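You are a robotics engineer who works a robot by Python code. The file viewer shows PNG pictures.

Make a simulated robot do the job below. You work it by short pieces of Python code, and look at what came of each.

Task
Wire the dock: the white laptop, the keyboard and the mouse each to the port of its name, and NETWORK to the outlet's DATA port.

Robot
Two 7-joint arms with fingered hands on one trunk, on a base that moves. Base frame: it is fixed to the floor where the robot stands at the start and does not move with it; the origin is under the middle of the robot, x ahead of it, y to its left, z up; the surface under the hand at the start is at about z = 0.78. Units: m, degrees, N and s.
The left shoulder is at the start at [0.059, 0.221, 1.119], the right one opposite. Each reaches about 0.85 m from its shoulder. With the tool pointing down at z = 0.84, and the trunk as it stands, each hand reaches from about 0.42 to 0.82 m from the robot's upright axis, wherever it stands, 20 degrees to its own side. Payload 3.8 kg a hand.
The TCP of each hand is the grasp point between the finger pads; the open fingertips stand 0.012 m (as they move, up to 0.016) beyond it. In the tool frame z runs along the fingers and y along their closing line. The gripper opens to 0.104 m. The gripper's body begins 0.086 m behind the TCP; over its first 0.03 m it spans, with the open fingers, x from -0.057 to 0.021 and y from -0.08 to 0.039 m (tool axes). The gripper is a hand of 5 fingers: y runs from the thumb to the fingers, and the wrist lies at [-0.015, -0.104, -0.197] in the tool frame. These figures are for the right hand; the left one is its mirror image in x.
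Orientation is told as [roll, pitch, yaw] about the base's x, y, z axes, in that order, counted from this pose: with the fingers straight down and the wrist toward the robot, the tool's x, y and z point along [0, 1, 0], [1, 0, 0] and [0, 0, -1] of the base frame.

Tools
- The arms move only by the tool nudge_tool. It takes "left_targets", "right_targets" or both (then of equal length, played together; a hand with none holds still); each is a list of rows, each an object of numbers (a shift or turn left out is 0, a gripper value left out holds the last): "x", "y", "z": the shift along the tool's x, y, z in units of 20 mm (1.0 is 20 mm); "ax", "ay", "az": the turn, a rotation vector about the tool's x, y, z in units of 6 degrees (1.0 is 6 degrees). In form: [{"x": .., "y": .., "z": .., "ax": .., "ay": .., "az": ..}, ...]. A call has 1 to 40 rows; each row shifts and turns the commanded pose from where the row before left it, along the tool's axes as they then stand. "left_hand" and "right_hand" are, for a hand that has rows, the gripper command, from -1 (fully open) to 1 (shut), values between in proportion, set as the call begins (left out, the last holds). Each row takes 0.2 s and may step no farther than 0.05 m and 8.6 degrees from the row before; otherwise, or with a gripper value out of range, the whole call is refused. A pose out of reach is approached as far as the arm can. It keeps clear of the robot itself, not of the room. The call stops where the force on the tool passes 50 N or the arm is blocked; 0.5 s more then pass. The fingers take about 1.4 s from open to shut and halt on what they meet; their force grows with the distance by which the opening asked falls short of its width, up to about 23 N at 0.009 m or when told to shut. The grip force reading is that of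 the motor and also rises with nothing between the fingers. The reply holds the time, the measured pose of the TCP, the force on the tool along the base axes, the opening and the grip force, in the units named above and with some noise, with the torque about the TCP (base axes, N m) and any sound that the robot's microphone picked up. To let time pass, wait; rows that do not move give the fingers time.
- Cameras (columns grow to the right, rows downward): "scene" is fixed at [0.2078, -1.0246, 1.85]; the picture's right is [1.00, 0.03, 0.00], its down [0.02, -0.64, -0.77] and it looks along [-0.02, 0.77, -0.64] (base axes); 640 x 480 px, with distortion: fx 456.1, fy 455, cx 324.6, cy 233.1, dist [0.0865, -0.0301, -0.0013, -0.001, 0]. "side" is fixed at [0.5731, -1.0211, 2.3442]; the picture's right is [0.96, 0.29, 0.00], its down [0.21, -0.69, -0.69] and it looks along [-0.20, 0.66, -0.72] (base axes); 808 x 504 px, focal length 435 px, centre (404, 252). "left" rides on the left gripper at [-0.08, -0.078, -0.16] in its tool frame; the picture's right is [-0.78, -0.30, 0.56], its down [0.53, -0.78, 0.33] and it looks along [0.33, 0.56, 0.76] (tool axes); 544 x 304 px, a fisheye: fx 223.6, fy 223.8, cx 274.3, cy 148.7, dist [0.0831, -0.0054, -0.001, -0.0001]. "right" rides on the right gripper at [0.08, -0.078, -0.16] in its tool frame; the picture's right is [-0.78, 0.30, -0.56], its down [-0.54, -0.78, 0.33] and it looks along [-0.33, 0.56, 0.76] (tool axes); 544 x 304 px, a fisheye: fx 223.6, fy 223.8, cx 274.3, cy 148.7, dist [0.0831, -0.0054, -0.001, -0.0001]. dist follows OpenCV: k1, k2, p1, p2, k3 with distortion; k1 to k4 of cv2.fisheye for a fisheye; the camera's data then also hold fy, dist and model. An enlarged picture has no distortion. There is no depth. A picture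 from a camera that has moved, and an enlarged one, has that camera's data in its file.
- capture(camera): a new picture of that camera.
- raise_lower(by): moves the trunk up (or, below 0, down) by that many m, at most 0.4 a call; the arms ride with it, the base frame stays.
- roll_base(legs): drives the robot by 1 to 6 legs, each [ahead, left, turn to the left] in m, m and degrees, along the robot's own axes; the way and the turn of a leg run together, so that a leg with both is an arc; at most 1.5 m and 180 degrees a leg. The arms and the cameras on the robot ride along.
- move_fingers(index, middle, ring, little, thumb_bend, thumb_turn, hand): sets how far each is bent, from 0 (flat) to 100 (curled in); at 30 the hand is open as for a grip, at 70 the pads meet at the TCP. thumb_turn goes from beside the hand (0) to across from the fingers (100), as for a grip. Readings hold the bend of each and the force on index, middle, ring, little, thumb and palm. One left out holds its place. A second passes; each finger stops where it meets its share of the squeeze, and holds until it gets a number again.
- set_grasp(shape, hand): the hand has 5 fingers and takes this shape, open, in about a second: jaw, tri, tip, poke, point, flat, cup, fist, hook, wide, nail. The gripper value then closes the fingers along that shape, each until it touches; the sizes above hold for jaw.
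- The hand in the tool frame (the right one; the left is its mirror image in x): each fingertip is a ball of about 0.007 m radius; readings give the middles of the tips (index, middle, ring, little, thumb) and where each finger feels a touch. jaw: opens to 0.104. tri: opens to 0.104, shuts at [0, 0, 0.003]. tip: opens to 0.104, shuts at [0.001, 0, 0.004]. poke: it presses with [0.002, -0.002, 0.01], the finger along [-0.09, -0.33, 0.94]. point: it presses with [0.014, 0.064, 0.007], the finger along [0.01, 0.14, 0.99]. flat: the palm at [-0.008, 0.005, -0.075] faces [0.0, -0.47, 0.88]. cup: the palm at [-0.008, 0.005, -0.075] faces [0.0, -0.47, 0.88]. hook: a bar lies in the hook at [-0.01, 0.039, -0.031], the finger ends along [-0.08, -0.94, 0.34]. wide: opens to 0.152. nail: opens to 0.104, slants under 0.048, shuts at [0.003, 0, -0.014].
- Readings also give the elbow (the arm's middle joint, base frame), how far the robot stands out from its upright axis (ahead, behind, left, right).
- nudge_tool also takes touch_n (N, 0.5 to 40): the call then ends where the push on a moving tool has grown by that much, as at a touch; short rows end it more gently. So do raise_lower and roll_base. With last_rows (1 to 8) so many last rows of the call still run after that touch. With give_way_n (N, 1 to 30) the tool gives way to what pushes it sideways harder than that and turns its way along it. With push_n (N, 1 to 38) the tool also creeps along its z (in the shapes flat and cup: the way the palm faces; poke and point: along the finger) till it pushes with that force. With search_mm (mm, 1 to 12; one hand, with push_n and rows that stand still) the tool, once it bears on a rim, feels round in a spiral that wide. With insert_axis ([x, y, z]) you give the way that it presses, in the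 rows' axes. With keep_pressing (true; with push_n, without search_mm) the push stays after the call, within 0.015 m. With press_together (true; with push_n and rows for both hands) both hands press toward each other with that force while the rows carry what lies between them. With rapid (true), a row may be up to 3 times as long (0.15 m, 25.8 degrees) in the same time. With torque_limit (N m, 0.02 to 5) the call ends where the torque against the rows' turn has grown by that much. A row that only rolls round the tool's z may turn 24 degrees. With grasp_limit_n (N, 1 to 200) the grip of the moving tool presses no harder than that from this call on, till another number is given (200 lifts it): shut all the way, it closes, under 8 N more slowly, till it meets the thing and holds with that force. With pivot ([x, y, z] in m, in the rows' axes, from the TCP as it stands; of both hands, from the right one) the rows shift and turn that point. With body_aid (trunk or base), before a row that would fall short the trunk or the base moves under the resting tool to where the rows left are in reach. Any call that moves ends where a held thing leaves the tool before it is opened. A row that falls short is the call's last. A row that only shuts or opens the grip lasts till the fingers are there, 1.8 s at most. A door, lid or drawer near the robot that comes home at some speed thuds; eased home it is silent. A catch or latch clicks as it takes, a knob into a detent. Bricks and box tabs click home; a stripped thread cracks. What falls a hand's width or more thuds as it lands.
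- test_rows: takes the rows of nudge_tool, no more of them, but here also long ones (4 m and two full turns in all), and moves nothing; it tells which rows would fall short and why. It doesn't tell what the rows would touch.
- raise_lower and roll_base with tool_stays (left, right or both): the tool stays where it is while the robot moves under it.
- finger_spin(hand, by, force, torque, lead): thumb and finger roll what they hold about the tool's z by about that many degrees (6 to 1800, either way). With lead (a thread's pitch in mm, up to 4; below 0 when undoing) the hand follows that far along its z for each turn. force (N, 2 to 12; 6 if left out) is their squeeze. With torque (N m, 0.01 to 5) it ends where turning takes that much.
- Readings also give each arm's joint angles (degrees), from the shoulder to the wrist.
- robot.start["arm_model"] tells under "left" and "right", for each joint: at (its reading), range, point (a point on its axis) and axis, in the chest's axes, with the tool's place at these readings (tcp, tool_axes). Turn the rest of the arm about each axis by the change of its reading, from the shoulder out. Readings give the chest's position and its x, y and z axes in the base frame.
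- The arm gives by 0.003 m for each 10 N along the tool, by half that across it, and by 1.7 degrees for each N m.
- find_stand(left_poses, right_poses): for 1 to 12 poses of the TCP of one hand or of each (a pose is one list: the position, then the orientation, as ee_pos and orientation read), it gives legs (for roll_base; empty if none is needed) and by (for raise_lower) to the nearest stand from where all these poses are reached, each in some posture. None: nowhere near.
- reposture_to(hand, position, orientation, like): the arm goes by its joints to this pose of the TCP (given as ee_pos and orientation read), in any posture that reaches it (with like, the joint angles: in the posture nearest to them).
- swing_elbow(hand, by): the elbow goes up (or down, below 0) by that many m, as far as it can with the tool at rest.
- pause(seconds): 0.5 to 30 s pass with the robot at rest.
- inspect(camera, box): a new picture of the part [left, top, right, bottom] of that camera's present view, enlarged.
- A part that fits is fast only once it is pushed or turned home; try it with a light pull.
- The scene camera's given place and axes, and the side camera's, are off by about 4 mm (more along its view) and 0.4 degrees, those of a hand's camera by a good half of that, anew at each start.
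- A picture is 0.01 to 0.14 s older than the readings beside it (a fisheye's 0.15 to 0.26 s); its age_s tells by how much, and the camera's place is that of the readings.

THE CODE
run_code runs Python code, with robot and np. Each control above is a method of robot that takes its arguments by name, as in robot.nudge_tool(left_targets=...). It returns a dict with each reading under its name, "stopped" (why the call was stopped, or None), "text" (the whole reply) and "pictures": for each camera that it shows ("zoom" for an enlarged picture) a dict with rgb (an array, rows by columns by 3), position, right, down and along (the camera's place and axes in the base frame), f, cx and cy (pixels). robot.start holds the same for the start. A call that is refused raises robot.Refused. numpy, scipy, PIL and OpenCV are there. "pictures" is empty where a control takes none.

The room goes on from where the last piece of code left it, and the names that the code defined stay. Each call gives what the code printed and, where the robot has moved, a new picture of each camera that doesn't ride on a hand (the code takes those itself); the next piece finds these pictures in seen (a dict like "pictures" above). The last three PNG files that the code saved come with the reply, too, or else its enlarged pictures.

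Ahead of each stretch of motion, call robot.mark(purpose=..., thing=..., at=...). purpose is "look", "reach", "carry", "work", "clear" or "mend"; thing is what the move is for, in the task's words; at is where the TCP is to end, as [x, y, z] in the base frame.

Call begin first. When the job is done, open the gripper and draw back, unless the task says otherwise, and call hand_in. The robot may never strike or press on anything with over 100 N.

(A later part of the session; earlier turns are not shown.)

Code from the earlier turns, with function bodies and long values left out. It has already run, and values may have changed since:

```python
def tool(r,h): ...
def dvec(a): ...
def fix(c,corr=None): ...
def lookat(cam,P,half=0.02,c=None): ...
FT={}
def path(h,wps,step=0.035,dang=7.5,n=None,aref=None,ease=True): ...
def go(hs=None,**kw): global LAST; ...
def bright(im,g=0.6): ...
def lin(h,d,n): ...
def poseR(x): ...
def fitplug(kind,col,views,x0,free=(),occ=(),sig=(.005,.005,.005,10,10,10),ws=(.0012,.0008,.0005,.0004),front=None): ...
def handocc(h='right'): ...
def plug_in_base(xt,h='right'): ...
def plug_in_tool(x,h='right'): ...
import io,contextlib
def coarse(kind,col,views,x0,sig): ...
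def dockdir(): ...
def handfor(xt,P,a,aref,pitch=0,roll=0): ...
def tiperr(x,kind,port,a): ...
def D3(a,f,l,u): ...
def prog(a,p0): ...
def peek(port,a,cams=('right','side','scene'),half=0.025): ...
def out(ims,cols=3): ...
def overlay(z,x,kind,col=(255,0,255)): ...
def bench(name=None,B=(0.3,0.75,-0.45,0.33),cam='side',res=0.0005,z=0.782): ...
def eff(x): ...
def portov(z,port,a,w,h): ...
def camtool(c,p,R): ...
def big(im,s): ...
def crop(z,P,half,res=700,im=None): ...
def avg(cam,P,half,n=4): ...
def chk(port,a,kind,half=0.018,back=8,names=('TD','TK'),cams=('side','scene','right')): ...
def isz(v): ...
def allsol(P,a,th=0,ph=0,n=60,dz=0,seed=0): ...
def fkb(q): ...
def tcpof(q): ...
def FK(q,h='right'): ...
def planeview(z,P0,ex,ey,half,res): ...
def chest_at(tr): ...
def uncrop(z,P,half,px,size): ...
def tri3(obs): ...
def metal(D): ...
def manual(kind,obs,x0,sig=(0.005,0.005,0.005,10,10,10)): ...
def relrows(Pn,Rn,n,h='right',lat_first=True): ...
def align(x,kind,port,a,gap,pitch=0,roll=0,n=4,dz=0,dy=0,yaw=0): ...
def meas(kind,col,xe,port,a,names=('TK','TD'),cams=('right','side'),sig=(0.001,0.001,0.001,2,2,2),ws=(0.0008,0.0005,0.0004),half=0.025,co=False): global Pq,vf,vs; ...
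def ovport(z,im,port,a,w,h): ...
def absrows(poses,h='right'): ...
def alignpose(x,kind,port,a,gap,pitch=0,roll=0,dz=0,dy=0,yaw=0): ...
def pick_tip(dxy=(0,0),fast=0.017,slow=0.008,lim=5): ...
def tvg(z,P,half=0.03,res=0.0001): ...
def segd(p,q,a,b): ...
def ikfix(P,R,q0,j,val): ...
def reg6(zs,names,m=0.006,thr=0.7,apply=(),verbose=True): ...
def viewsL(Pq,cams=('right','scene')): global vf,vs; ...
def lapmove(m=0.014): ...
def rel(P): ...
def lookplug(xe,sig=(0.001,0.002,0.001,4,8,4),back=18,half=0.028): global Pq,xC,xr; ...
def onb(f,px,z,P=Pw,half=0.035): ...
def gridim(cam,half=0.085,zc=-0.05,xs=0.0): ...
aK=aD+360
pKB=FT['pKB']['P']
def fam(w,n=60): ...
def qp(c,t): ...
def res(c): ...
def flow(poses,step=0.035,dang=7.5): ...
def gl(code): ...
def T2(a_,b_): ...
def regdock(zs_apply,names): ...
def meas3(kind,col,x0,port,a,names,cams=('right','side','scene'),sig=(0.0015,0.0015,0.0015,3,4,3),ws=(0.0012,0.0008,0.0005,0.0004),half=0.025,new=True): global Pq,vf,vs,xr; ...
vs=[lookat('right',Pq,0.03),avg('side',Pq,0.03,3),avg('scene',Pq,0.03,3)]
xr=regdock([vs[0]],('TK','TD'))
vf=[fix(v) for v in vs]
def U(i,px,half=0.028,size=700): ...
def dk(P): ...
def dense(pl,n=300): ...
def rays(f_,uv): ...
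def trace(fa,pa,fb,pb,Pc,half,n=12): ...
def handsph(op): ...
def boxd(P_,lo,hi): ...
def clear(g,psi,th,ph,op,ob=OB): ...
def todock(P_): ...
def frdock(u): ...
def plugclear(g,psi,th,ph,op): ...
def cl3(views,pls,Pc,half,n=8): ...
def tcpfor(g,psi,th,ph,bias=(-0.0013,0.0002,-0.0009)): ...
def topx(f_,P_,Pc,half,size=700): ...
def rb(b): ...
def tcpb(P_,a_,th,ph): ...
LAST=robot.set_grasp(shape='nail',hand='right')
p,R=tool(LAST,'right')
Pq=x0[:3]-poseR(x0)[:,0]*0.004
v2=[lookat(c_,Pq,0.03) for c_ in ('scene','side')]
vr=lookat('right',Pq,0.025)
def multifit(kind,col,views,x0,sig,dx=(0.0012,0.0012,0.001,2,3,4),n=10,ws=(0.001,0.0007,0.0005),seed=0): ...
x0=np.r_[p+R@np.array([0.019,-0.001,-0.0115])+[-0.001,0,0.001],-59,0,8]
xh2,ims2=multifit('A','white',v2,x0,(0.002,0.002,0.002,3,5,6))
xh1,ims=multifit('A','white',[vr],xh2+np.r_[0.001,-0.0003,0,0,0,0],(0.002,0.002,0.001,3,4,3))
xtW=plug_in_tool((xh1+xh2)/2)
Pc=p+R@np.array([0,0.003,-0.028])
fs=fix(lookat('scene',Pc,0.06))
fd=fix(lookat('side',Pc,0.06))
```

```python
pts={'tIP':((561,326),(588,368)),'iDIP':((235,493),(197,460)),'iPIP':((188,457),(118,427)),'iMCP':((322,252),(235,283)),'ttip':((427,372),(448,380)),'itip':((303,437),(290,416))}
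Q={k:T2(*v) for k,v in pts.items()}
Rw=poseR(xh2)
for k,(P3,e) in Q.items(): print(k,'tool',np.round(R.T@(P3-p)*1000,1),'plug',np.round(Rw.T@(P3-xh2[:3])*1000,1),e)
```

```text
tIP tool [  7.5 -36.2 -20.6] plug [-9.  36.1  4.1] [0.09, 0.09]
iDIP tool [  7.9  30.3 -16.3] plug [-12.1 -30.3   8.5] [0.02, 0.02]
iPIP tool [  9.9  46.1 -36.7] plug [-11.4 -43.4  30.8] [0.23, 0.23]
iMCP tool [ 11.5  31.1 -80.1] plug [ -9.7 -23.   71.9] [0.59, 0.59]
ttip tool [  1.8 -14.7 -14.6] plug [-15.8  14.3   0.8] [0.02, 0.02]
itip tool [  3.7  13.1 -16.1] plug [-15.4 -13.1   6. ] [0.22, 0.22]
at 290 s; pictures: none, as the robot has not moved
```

```python
hK=handfor(xtW,pKB+D3(aK,-10-9,-1.0,3),aK,aK,pitch=0,roll=5); hK[0]+=0.0015; print(hK)
wps=[[0.584,-0.160,0.820,308,1,0],[0.588,-0.125,0.834,332,1,-1],[0.603,-0.090,0.829,348,1,-3],list(hK)]
rows=path('right',wps,step=0.016,dang=6,aref=300); print(len(rows)); tt_=robot.test_rows(right_targets=rows)['text']; print(tt_)
assert 'every row' in tt_ and abs(hK[4])<6 and abs(hK[5])<6 and abs(hK[3]-aK)<6
r=go(right_targets=rows+[{},{}])
xe=plug_in_base(xtW); xe[0]-=0.0015
def meas4(kind,col,x0,port,a,names,cams=('right','side','scene'),sig=(0.0015,0.0015,0.0015,3,4,4),half=0.025,new=True,n=8,dx=(0.0012,0.0012,0.001,2,3,4)):
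    global vs,vf,Pq,xr
    if new:
        Pq=x0[:3].copy(); vs=[lookat(c_,Pq,0.025 if c_=='right' else 0.028) for c_ in cams]
        if names and cams[0]=='right': xr=regdock([vs[0]],names)
        vf=[fix(v) for v in vs]
    x,_=multifit(kind,col,vs,x0,sig,dx=dx,n=n)
    tiperr(x,kind,port,a); w_,h_={'A':(13.4,5.9),'N':(13.1,9.4),'C':(9.7,3.8)}[kind]
    out([bright(crop(vf[i],Pq,half,im=ovport(vs[i],overlay(vs[i],x,kind),port,a,w_,h_))) for i in range(len(vs))]+[bright(crop(vf[i],Pq,half)) for i in range(len(vs))],len(vs))
    return x
xK=meas4('A','white',xe,'pKB',aK,('TK','TD'))
```

```text
[  0.6237  -0.0824   0.809  350.4701   1.7518  -3.3584]
12
every row is in reach
right fingertips at the last pose, as now bent (base frame): [[0.625, -0.094, 0.824], [0.615, -0.075, 0.865], [0.6, -0.07, 0.872], [0.588, -0.067, 0.876], [0.63, -0.068, 0.823]]
t 293.3 stopped: None
right [ 0.6239 -0.0838  0.8092] [-9.9  1.4 -3.4] F [1.2, -0.3, -0.7] T [-0.02, 0.01, 0.01] open 0.012 grip 5.4 ff [4.4, 0.0, 0.0, 0.1, 4.2, 0.0]
   q [-18.6, 106.7, -16.7, 98.5, -98.7, 81.9, -21.7] tips [0.0025, 0.0121, -0.0136] [0.003, -0.0152, -0.015]
   left_mean force: [0.0, 0.36, 0.12]
   right_mean force: [0.49, -0.14, -0.32]
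   right_touch: [[0.0016, 0.0071, -0.0128], -, -, -, [0.0038, -0.0094, -0.0142]]
   right joints allow a turn about the tool's z of: [230.0, -240.0]
   robot x, y, heading: [0.0223, 0.1704, 43.2]
   chest position: [0.0259, 0.1737, 1.1707]
reg ['TK', 'TD', 'TK', 'TD'] shift [-0.62 -1.8  -0.68] rot [-0.05  0.04  0.06] res [-0.04 -0.01 -0.02  0.03  0.01  0.02  0.05 -0.05]
plug [ 0.642  -0.0834  0.8206] yaw,pitch,roll [-6.2  2.4  3.3] sd [0.1  0.06 0.09] [0.5 0.6 0.8] n [41, 43] med 0.23 {}
tip: along -7.53  left -1.01  up 2.18 | yaw -0.4 pitch(down+) 2.4 roll 3.3
at 293 s; pictures: scene, side, v140.png
```

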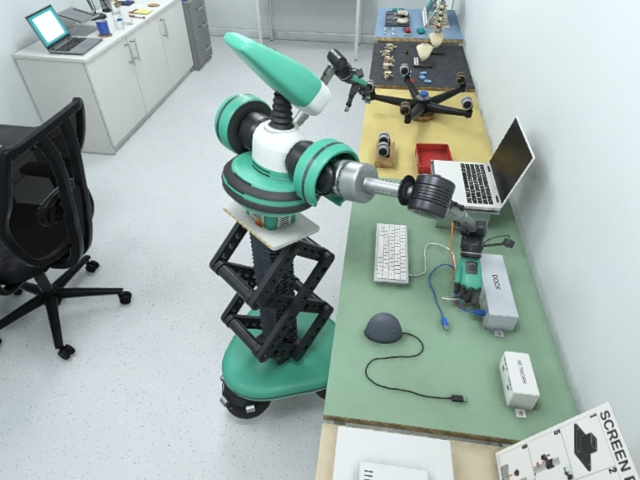

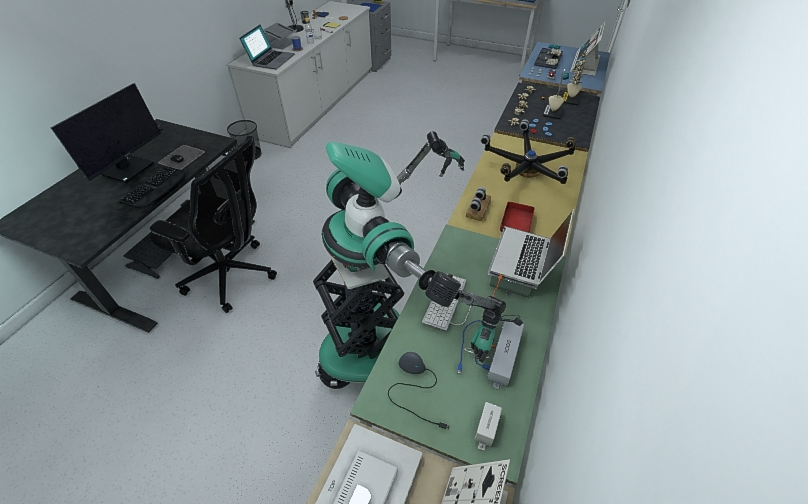

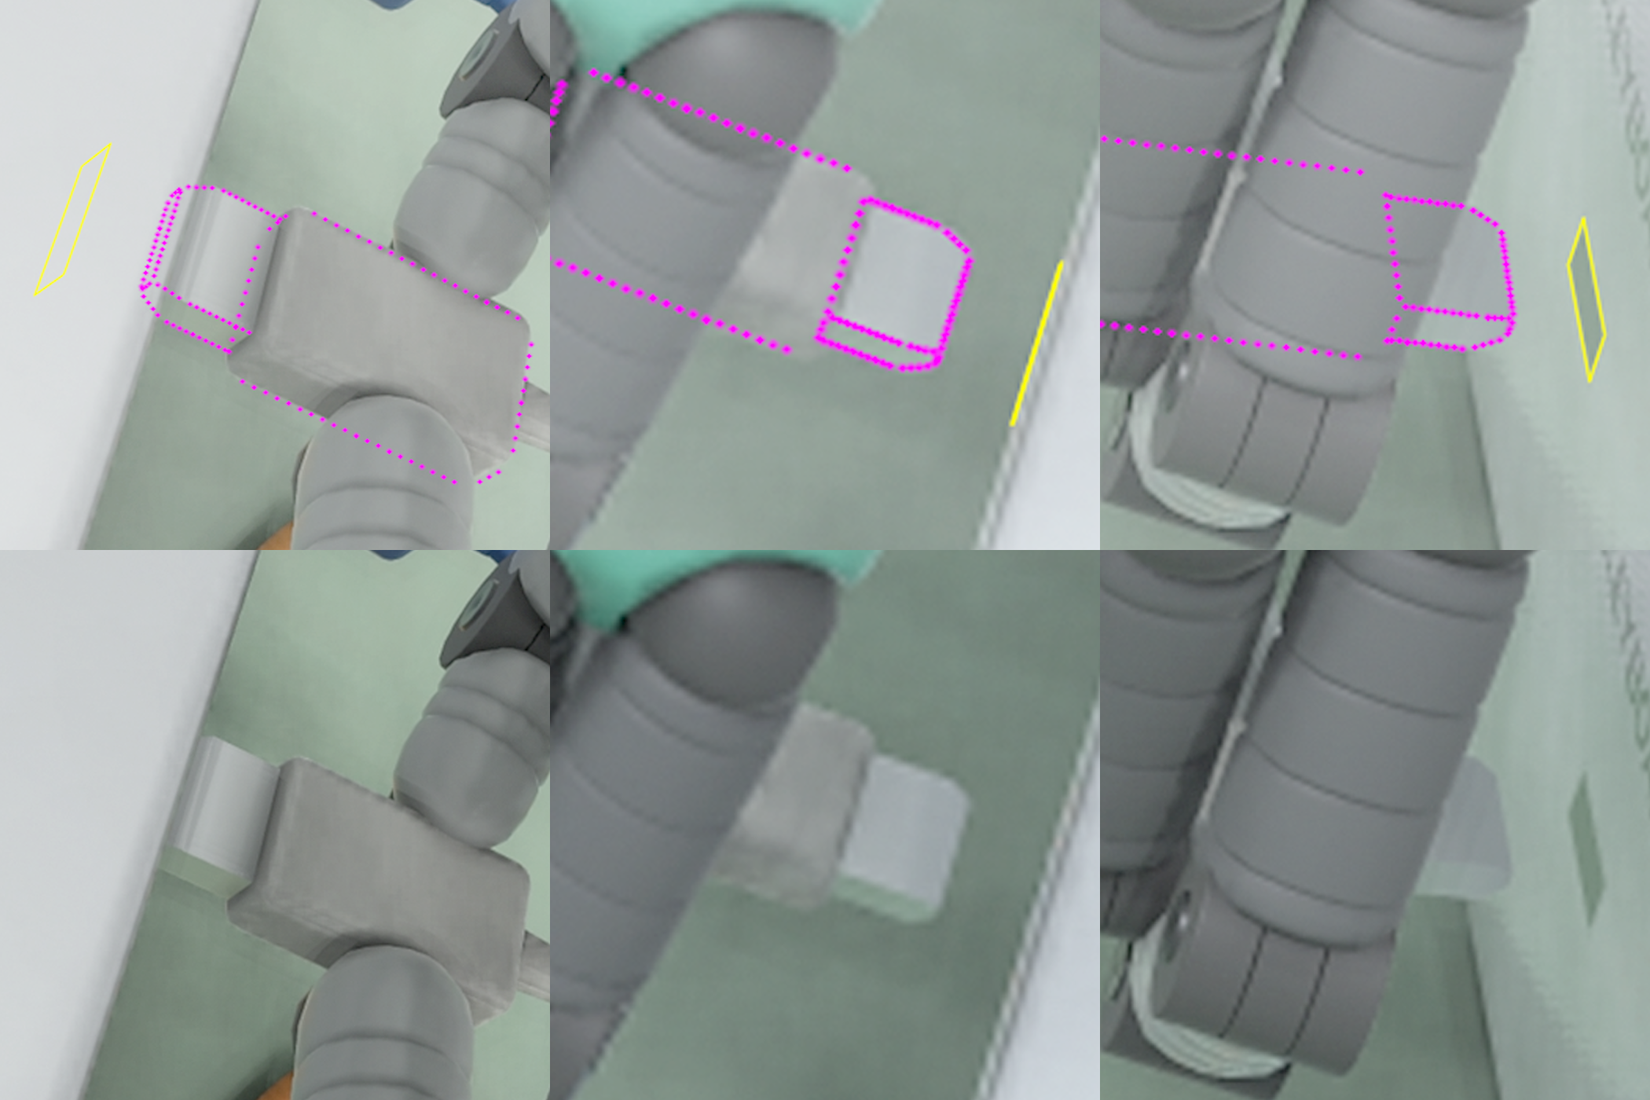

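```python
robot.mark(purpose="work",thing="keyboard's white plug into the KEYBOARD port",at=[0.642,-0.0845,0.807])
p0=np.array(LAST['right_ee_pos'])
rows,xe=align(xK,'A','pKB',aK,2.5,pitch=1.0,roll=4.0,n=3,yaw=-0.2)
Pn,Rn=alignpose(xK,'A','pKB',aK,2.5,pitch=1.0,roll=4.0,yaw=-0.2)
t_=Rn.T@D3(aK,10.5,0,-0.3)/0.02/7
rows=rows+[dict(x=float(t_[0]),y=float(t_[1]),z=float(t_[2]))]*7+[{},{}]
r=go(right_targets=rows,touch_n=3.5)
print(todock(LAST['right_ee_pos'])-todock(p0))
dd=(np.array(LAST['right_ee_pos'])-Pn)@dvec(aK)
xe2=xe.copy(); xe2[:3]+=dvec(aK)*dd
xK=meas4('A','white',xe2,'pKB',aK,('TK','TD'))
```

```text
t 295.9 stopped: stopped in row 10 (right hand): the force on the tool changed by as much as was asked; the commanded pose now lies on the row's line, as far along as the tool got
right [ 0.635  -0.0829  0.8073] [-9.5  2.8 -2.6] F [-1.7, -0.3, 0.5] T [0.0, -0.02, -0.03] open 0.0121 grip 5.3 ff [4.6, 0.0, 0.1, 0.0, 4.3, 0.0]
   q [-20.0, 105.7, -14.7, 96.9, -100.2, 81.2, -22.1] tips [0.0025, 0.0121, -0.0136] [0.0016, -0.0155, -0.0148]
   right_touch: [[0.0018, 0.0071, -0.013], -, -, -, [0.0033, -0.0087, -0.0145]]
   right joints allow a turn about the tool's z of: [230.0, -80.0]
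   robot x, y, heading: [0.0224, 0.1704, 43.2]
   chest position: [0.0258, 0.1736, 1.1706]
   stopped in row 10 (right hand): the force on the tool changed by as much as was asked; the commanded pose now lies on the row's line, as far along as the tool got
[10.9504  2.0268 -1.9   ]
reg ['TK', 'TD', 'TK', 'TD'] shift [-0.98  0.11  0.  ] rot [ 0.01  0.06 -0.02] res [-0.01 -0.01 -0.01  0.01  0.01  0.02  0.01 -0.01]
plug [ 0.6513 -0.0834  0.8183] yaw,pitch,roll [354.9  -1.3   3.6] sd [0.1  0.17 0.28] [0.7 0.9 1.7] n [8, 34] med 0.18 {}
tip: along 1.73  left 0.13  up 0.54 | yaw 0.8 pitch(down+) -1.3 roll 3.6
at 296 s; pictures: scene, side, v141.png
```

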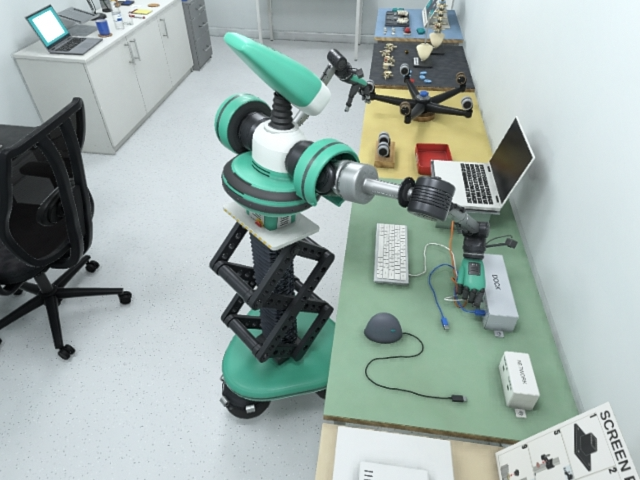

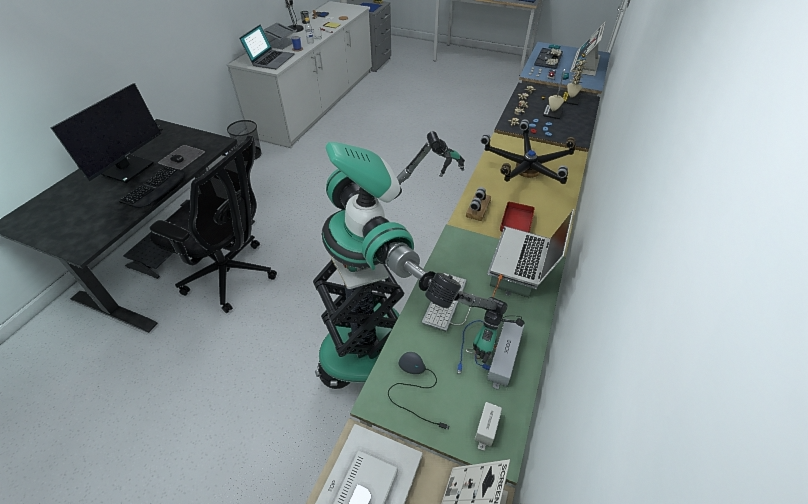

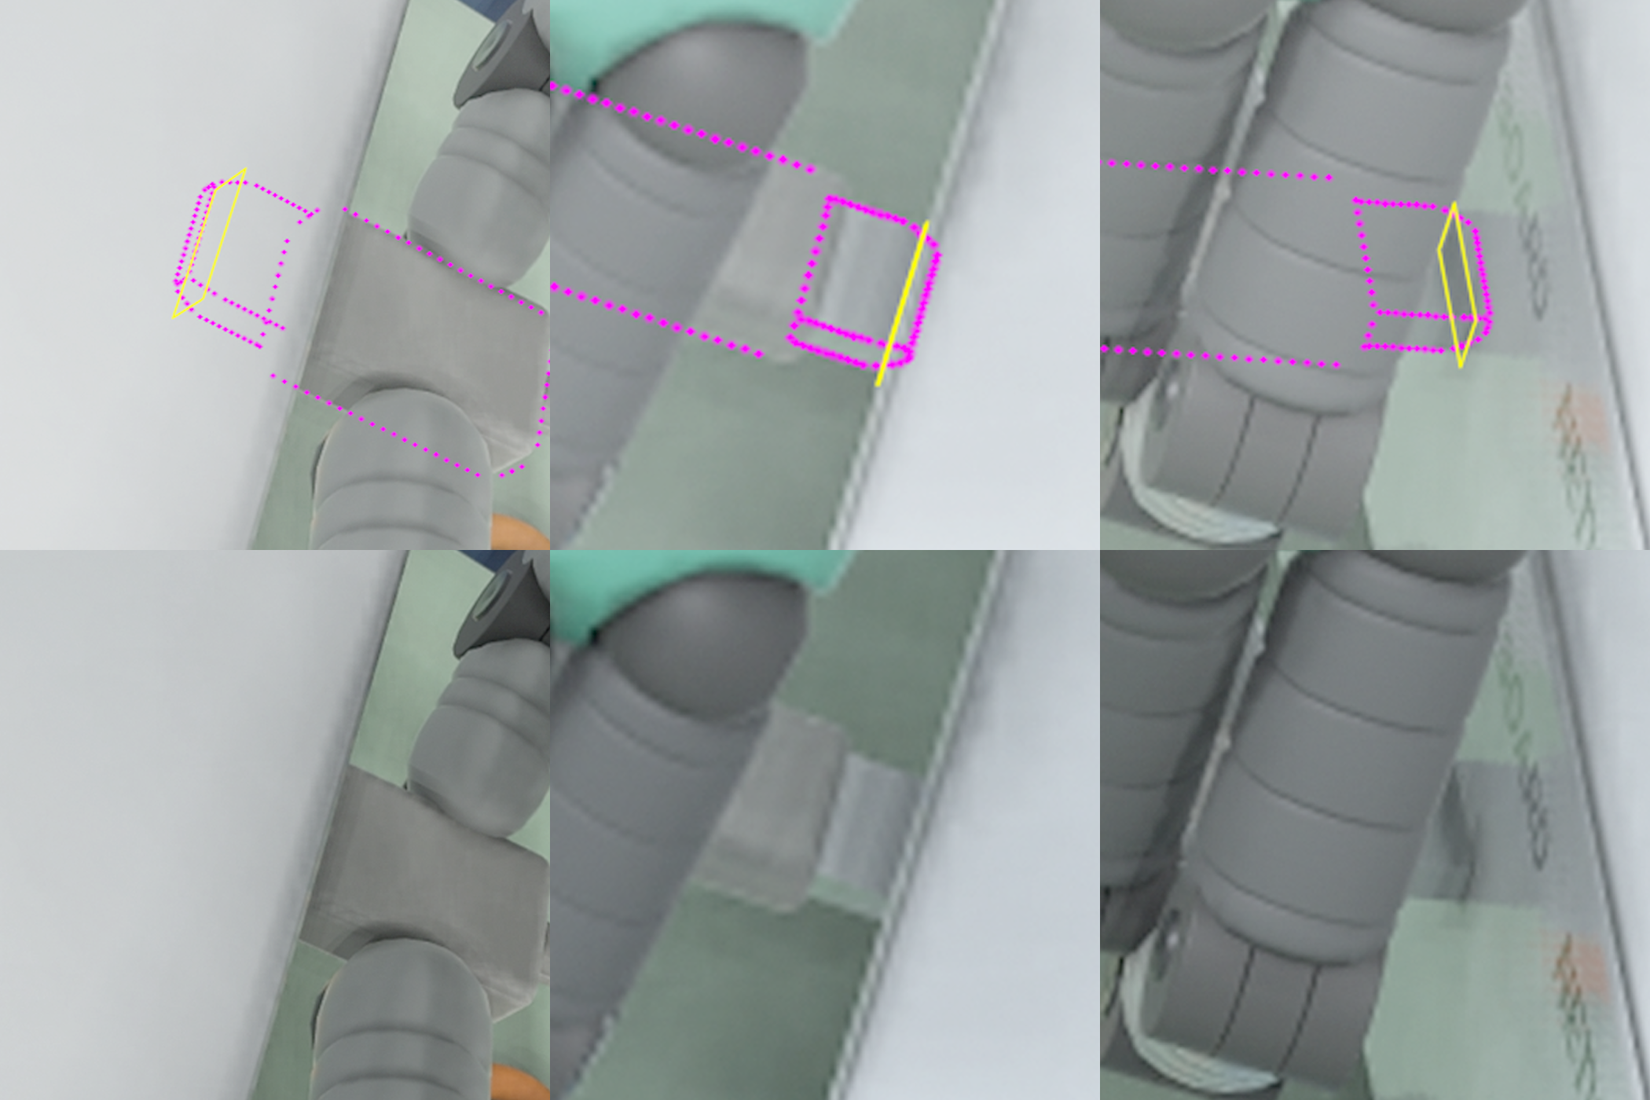

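```python
p0=np.array(LAST['right_ee_pos'])
r=go(right_targets=[{},{}],right_hand=1,grasp_limit_n=14)
r=go(right_targets=lin('right',D3(aK,13,0.5,-0.2),9)+[{},{}],touch_n=12)
print(todock(LAST['right_ee_pos'])-todock(p0))
xe2=xK.copy(); xe2[:3]=pKB+D3(aK,-2,0,0)
xK=meas4('A','white',xe2,'pKB',aK,('TK','TD'),dx=(0.0025,0.0005,0.0005,1,2,2),sig=(0.004,0.001,0.001,3,4,4))
```

```text
t 296.7 stopped: None
right [ 0.635  -0.0831  0.8072] [-9.6  2.7 -2.6] F [-1.4, -1.0, 0.6] T [-0.04, -0.04, 0.02] open 0.0101 grip 14.3 ff [12.6, 0.0, 0.0, 0.1, 12.1, 0.0]
   q [-20.0, 105.6, -14.7, 96.9, -100.2, 81.3, -22.2] tips [0.0026, 0.0127, -0.0132] [0.0013, -0.0139, -0.0148]
   left_mean force: [0.31, -0.02, -0.14]
   right_mean force: [-0.95, -0.25, 0.3]
   right_touch: [[0.0012, 0.0073, -0.0109], -, -, -, [0.0026, -0.0087, -0.0139]]
   right joints allow a turn about the tool's z of: [230.0, -80.0]
   robot x, y, heading: [0.0224, 0.1704, 43.2]
   chest position: [0.0258, 0.1736, 1.1707]
t 299.3 stopped: None
right [ 0.6445 -0.0821  0.8058] [-9.6  2.8 -2.6] F [-8.6, -1.3, 1.3] T [0.01, -0.1, 0.0] open 0.0097 grip 13.4 ff [13.6, 0.1, 0.0, 0.0, 11.6, 0.0]
   q [-24.3, 104.2, -9.3, 94.1, -101.0, 82.4, -23.8] tips [0.0032, 0.0109, -0.0147] [0.0002, -0.0133, -0.0147]
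   left_mean force: [0.28, 0.01, -0.16]
   right_mean force: [-10.1, 0.0, 1.2]
   right_touch: [[0.0026, 0.006, -0.0145], -, -, -, [0.0012, -0.0095, -0.0151]]
   right joints allow a turn about the tool's z of: [230.0, -240.0]
   robot x, y, heading: [0.0223, 0.1704, 43.2]
   chest position: [0.0254, 0.1731, 1.1703]
   heard: snap
[ 9.369   1.7642 -1.5   ]
reg ['TK', 'TD', 'TK', 'TD'] shift [-3.05 -0.32  0.83] rot [-0.05  0.12 -0.02] res [-0.   -0.01 -0.01  0.03  0.01 -0.    0.01 -0.02]
plug [ 0.6546 -0.0838  0.8181] yaw,pitch,roll [355.9  -1.    4.4] sd [0.22 0.43 0.64] [1.2 2.  3.6] n [7, 2, 4] med 0.22 {}
tip: along 5.10  left 0.27  up 0.32 | yaw 1.8 pitch(down+) -1.0 roll 4.4
at 299 s; pictures: scene, side, v142.png
```

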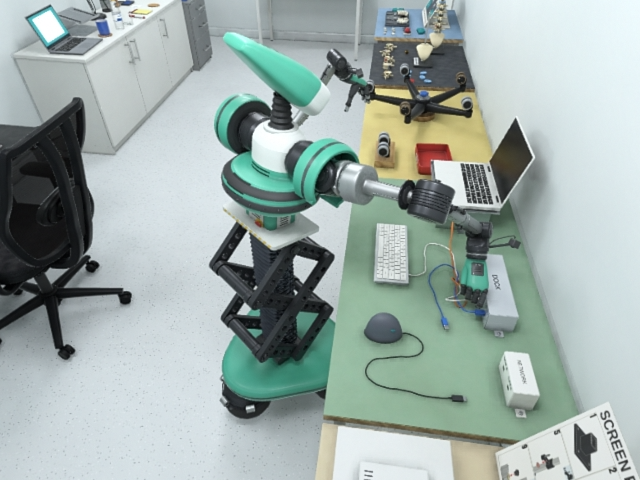

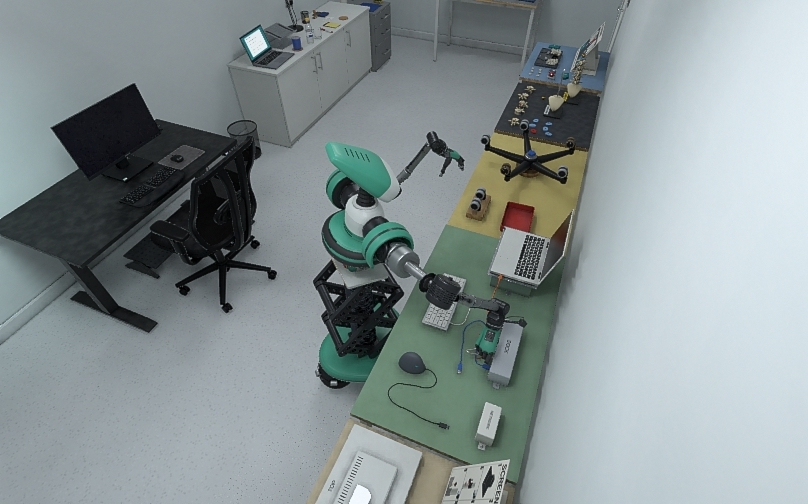

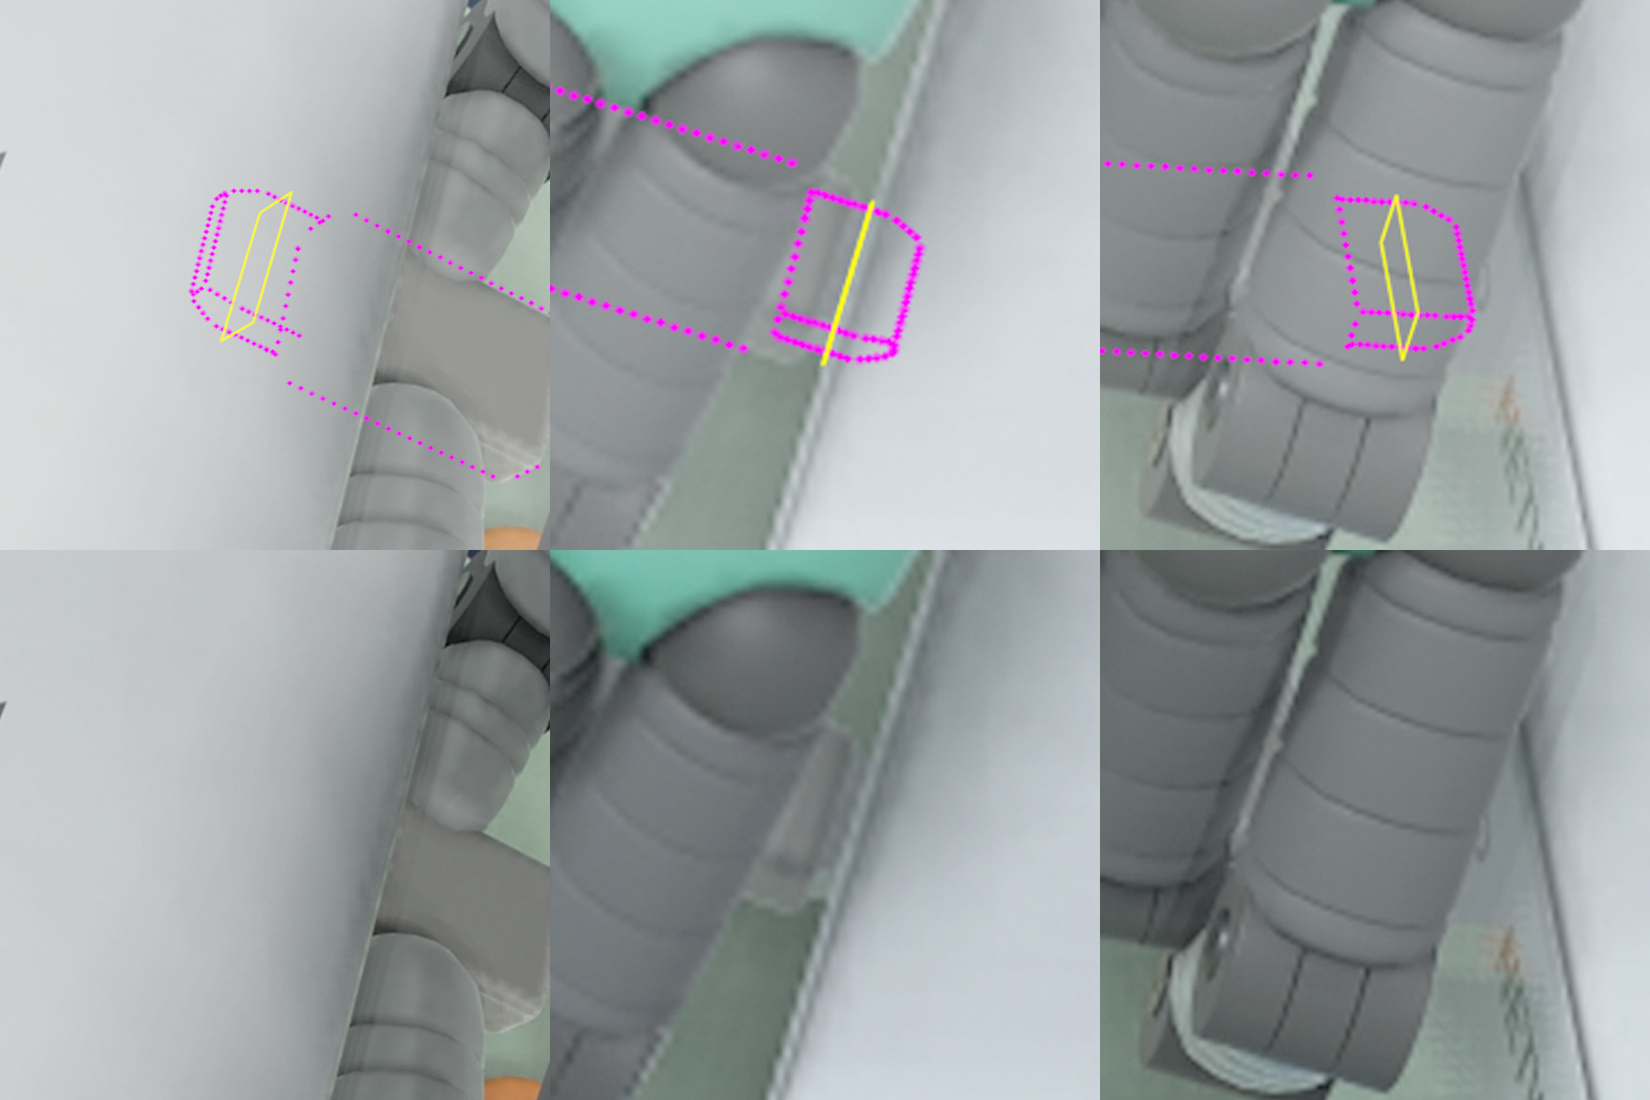

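```python
def sidegap(port,a,half=0.012):
    Pc_=np.array(port)+D3(a,-2,0,0); z_=avg('side',Pc_,0.02,2); return bright(crop(fix(z_),Pc_,half))
g0=sidegap(pKB,aK)
p0=np.array(LAST['right_ee_pos'])
r=go(right_targets=lin('right',D3(aK,4,0.2,0),3)+[{},{}],touch_n=7)
print(todock(LAST['right_ee_pos'])-todock(p0))
out([g0,sidegap(pKB,aK)],2)
```

```text
t 300.4 stopped: None
right [ 0.6474 -0.0837  0.8053] [-9.7  2.7 -2.7] F [-11.8, -0.6, 1.4] T [-0.04, -0.14, 0.0] open 0.0098 grip 14.6 ff [13.9, 0.1, 0.1, 0.0, 11.1, 0.0]
   q [-25.7, 104.0, -7.8, 93.3, -101.0, 82.6, -24.3] tips [0.0032, 0.0109, -0.0147] [0.0002, -0.0133, -0.0147]
   left_mean force: [-0.21, -0.16, 0.15]
   right_mean force: [-11.19, -0.7, 0.85]
   right_touch: [[0.0028, 0.0072, -0.0134], -, -, -, [0.0003, -0.0092, -0.0146]]
   right joints allow a turn about the tool's z of: [230.0, -250.0]
   robot x, y, heading: [0.0223, 0.1704, 43.2]
   chest position: [0.0236, 0.1735, 1.1709]
[ 3.048  -1.2961 -0.5   ]
at 300 s; pictures: scene, side, v143.png
```

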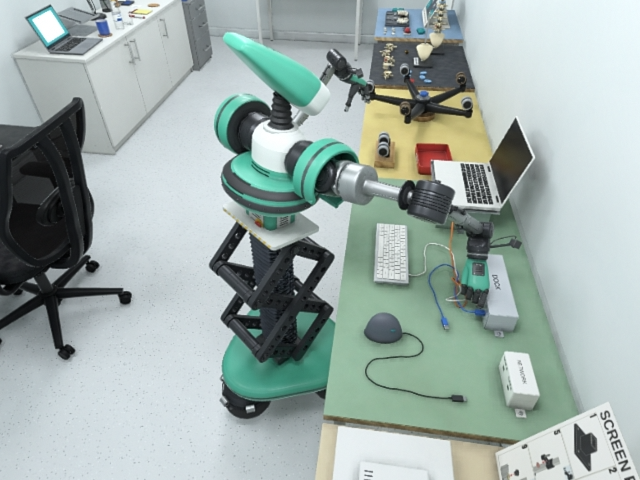

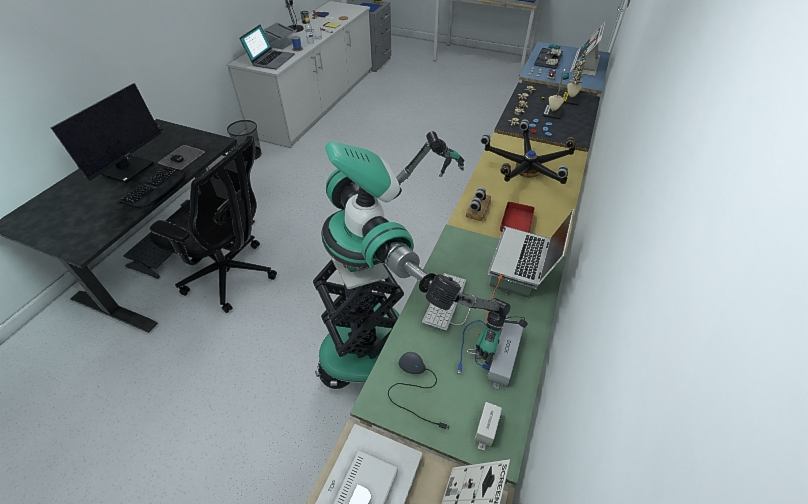

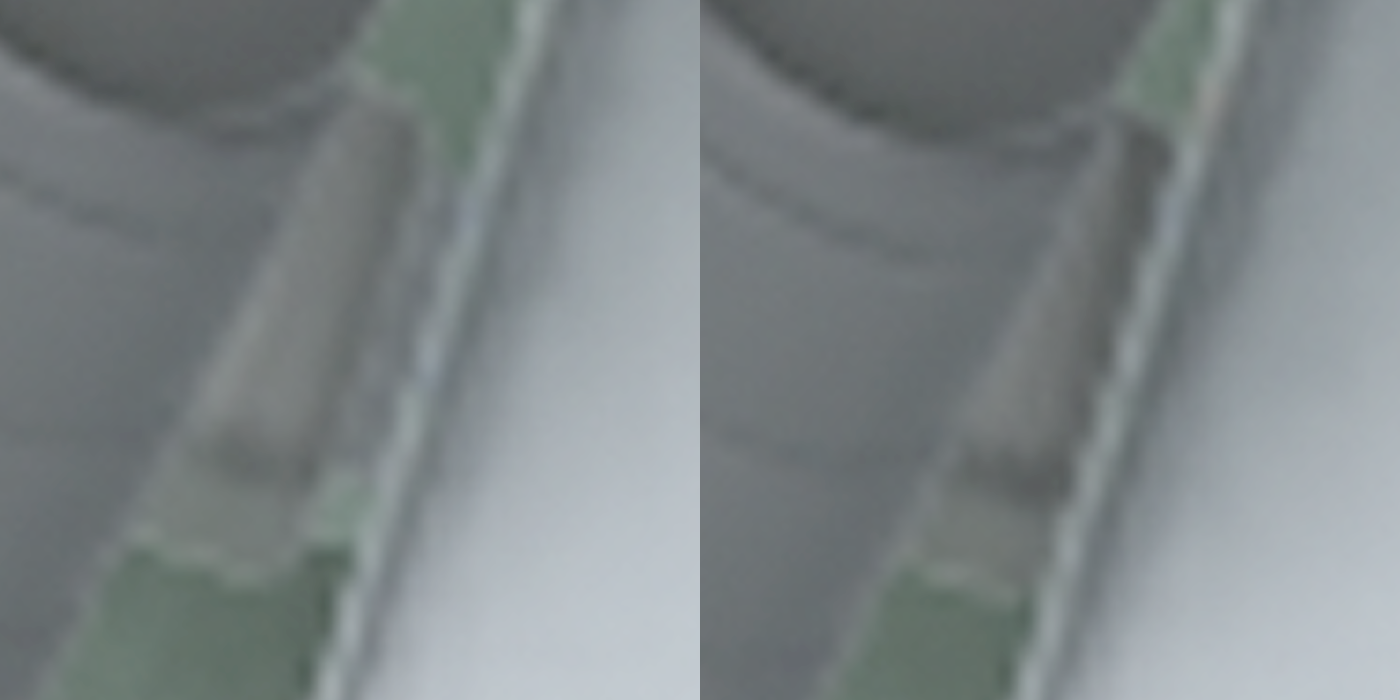

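```python
r=go(right_targets=lin('right',D3(aK,2,0.1,0),2)+[{},{}],touch_n=5)
g0=sidegap(pKB,aK)
F=-np.array(LAST['right_mean force'])@dvec(aK); print(F)
r=go(right_targets=lin('right',D3(aK,-(F*0.62+1.8),-0.4,0.3),5)+[{},{}])
print(-np.array(LAST['right_mean force'])@dvec(aK))
out([g0,sidegap(pKB,aK)],2)
```

```text
t 301.4 stopped: None
right [ 0.6485 -0.0827  0.8041] [-9.7  2.7 -2.5] F [-13.6, -0.5, 1.0] T [0.03, -0.2, 0.0] open 0.0098 grip 13.3 ff [13.3, 0.0, 0.1, 0.1, 10.8, 0.0]
   q [-26.4, 103.9, -6.9, 92.9, -101.0, 82.7, -24.6] tips [0.0032, 0.0109, -0.0147] [0.0015, -0.0141, -0.0145]
   left_mean force: [-0.21, 0.02, 0.02]
   right_mean force: [-12.89, -1.23, 0.36]
   right_touch: [[0.0027, 0.0069, -0.0135], -, -, -, [0.0015, -0.009, -0.0146]]
   right joints allow a turn about the tool's z of: [230.0, -250.0]
   robot x, y, heading: [0.0223, 0.1704, 43.2]
   chest position: [0.0236, 0.1735, 1.1709]
12.697485379041906
t 302.9 stopped: None
right [ 0.6458 -0.0827  0.8041] [-9.5  2.6 -2.3] F [1.5, -2.3, -1.2] T [0.06, -0.01, 0.03] open 0.0096 grip 14.4 ff [14.6, 0.1, 0.0, 0.1, 11.8, 0.0]
   q [-23.4, 104.3, -10.2, 94.4, -101.0, 82.3, -23.8] tips [0.0032, 0.0109, -0.0147] [0.0042, -0.0142, -0.0156]
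   left_mean force: [0.36, 0.1, 0.17]
   right_mean force: [0.72, -2.42, -1.1]
   right_touch: [[0.0025, 0.0074, -0.014], -, -, -, [0.0035, -0.0087, -0.0144]]
   right joints allow a turn about the tool's z of: [230.0, -240.0]
   robot x, y, heading: [0.0225, 0.1704, 43.2]
   chest position: [0.0258, 0.1734, 1.1698]
-0.9629243097371998
at 303 s; pictures: scene, side, v144.png
```

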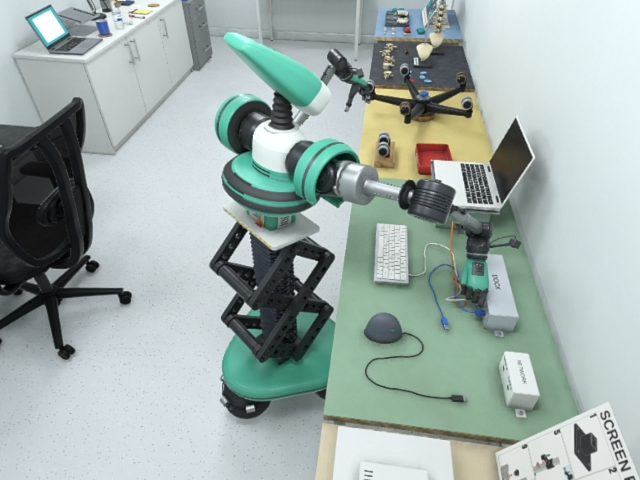

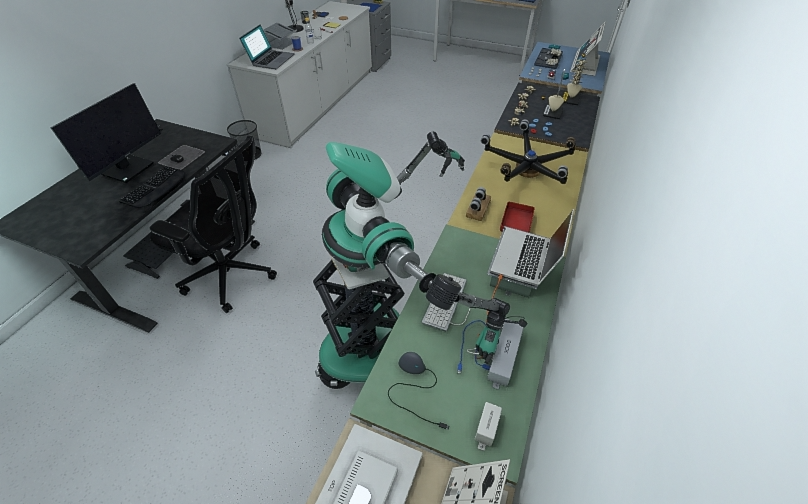

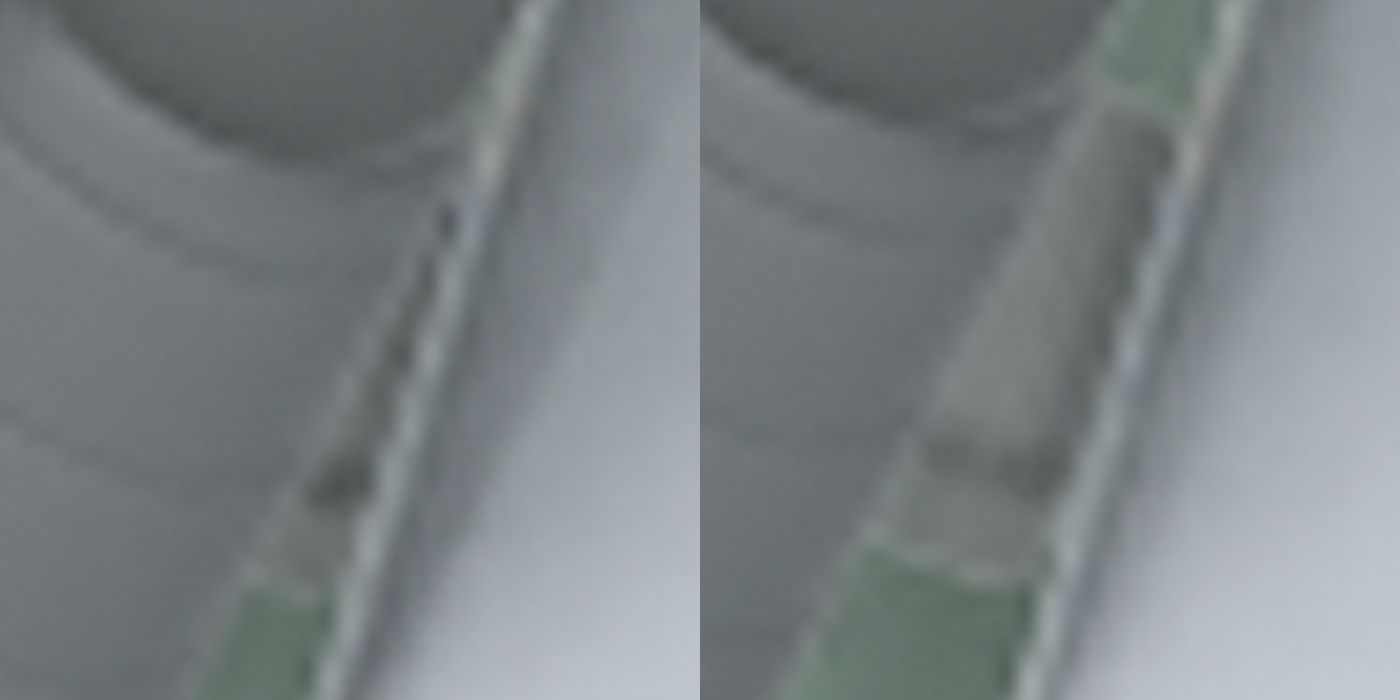

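```python
r=go(right_targets=lin('right',D3(aK,-1.2,-0.9,0),1)+[{},{}])
print('pull',np.array(LAST['right_mean force'])@dvec(aK)); g0=sidegap(pKB,aK)
Pb=np.array([0.535,-0.385,0.784]); vb=[avg(c_,Pb,0.04,3) for c_ in ('scene','side')]
out([g0]+[bright(crop(fix(v),Pb,0.04)) for v in vb],3)
bench(B=(0.28,0.72,-0.47,0.1),cam='side',res=0.0005)
```

```text
t 303.7 stopped: None
right [ 0.6451 -0.0828  0.8058] [-9.4  2.6 -2.3] F [3.2, -0.2, 0.3] T [0.04, 0.05, 0.02] open 0.0092 grip 13.8 ff [14.3, 0.0, 0.0, 0.1, 13.9, 0.1]
   q [-22.7, 104.4, -10.9, 94.7, -100.9, 82.2, -23.7] tips [0.0032, 0.0109, -0.0147] [0.0051, -0.0151, -0.0156]
   left_mean force: [-0.81, 0.09, -0.12]
   right_mean force: [3.38, -0.99, -0.37]
   right_touch: [[0.0022, 0.0073, -0.0142], -, -, -, [0.0046, -0.0087, -0.0155]]
   right joints allow a turn about the tool's z of: [230.0, -240.0]
   robot x, y, heading: [0.0224, 0.1705, 43.2]
   chest position: [0.0261, 0.1736, 1.1699]
pull 3.4633072552017468
at 304 s; pictures: scene, side, v145.png
```

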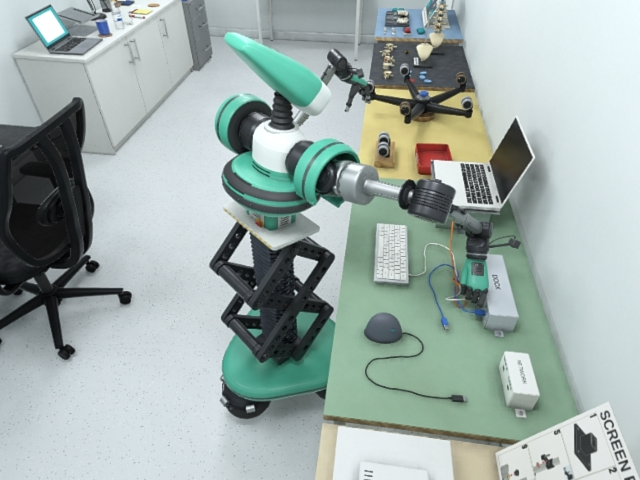

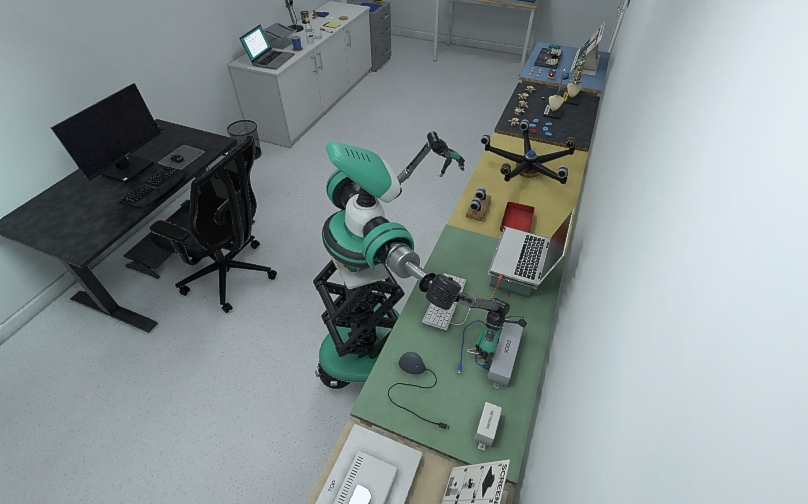

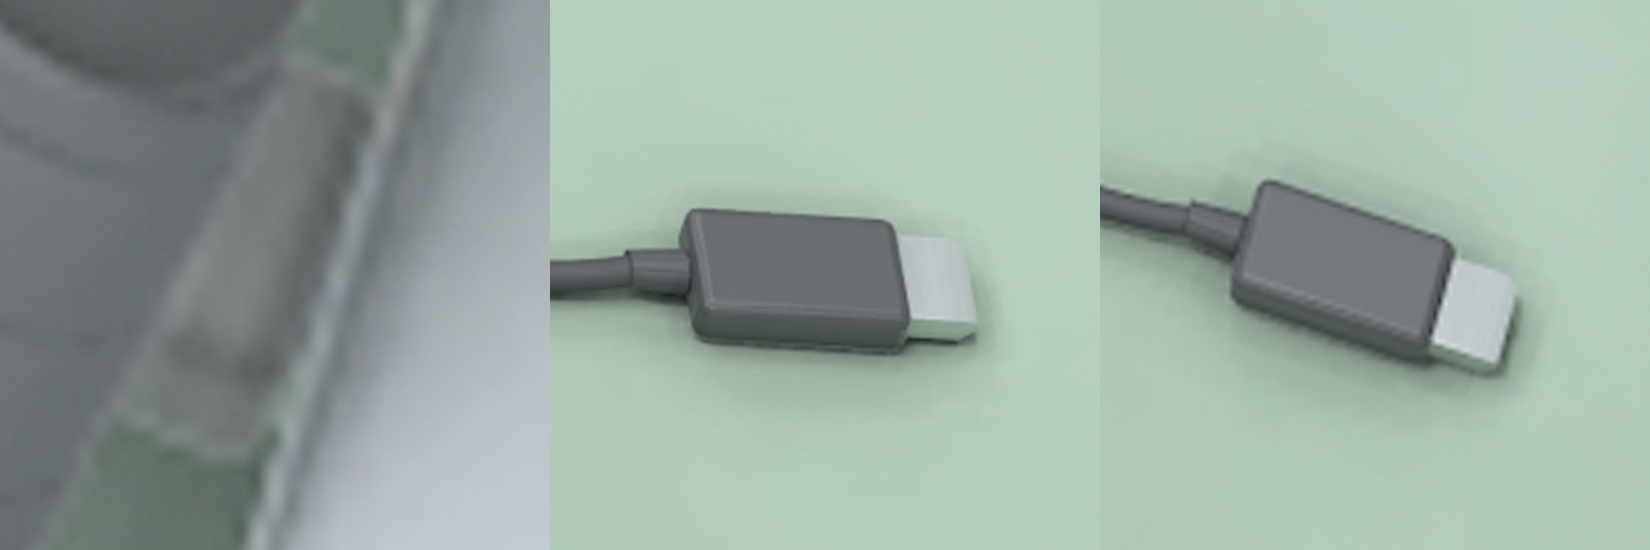

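```python
r=go(right_targets=lin('right',D3(aK,2.6,0,0),2)+[{},{}])
print('pull',np.array(LAST['right_mean force'])@dvec(aK))
out([g0,sidegap(pKB,aK),sidegap(FT['pNW']['P'],aK)],3)
```

```text
t 304.6 stopped: None
right [ 0.6457 -0.0842  0.8056] [-9.6  2.6 -2.3] F [0.2, -0.2, 0.0] T [0.02, -0.01, 0.06] open 0.0096 grip 14.1 ff [14.3, 0.0, 0.1, 0.0, 12.4, 0.1]
   q [-23.6, 104.2, -9.9, 94.2, -101.0, 82.4, -23.9] tips [0.0036, 0.01, -0.0132] [0.004, -0.0147, -0.0141]
   left_mean force: [-0.19, -0.14, 0.09]
   right_mean force: [-0.22, -0.19, 0.09]
   right_touch: [[0.003, 0.0053, -0.0133], -, -, -, [0.0039, -0.0098, -0.014]]
   right joints allow a turn about the tool's z of: [230.0, -240.0]
   robot x, y, heading: [0.0222, 0.1704, 43.2]
   chest position: [0.0253, 0.1737, 1.1699]
pull -0.19948710408836678
at 305 s; pictures: scene, side, v146.png
```

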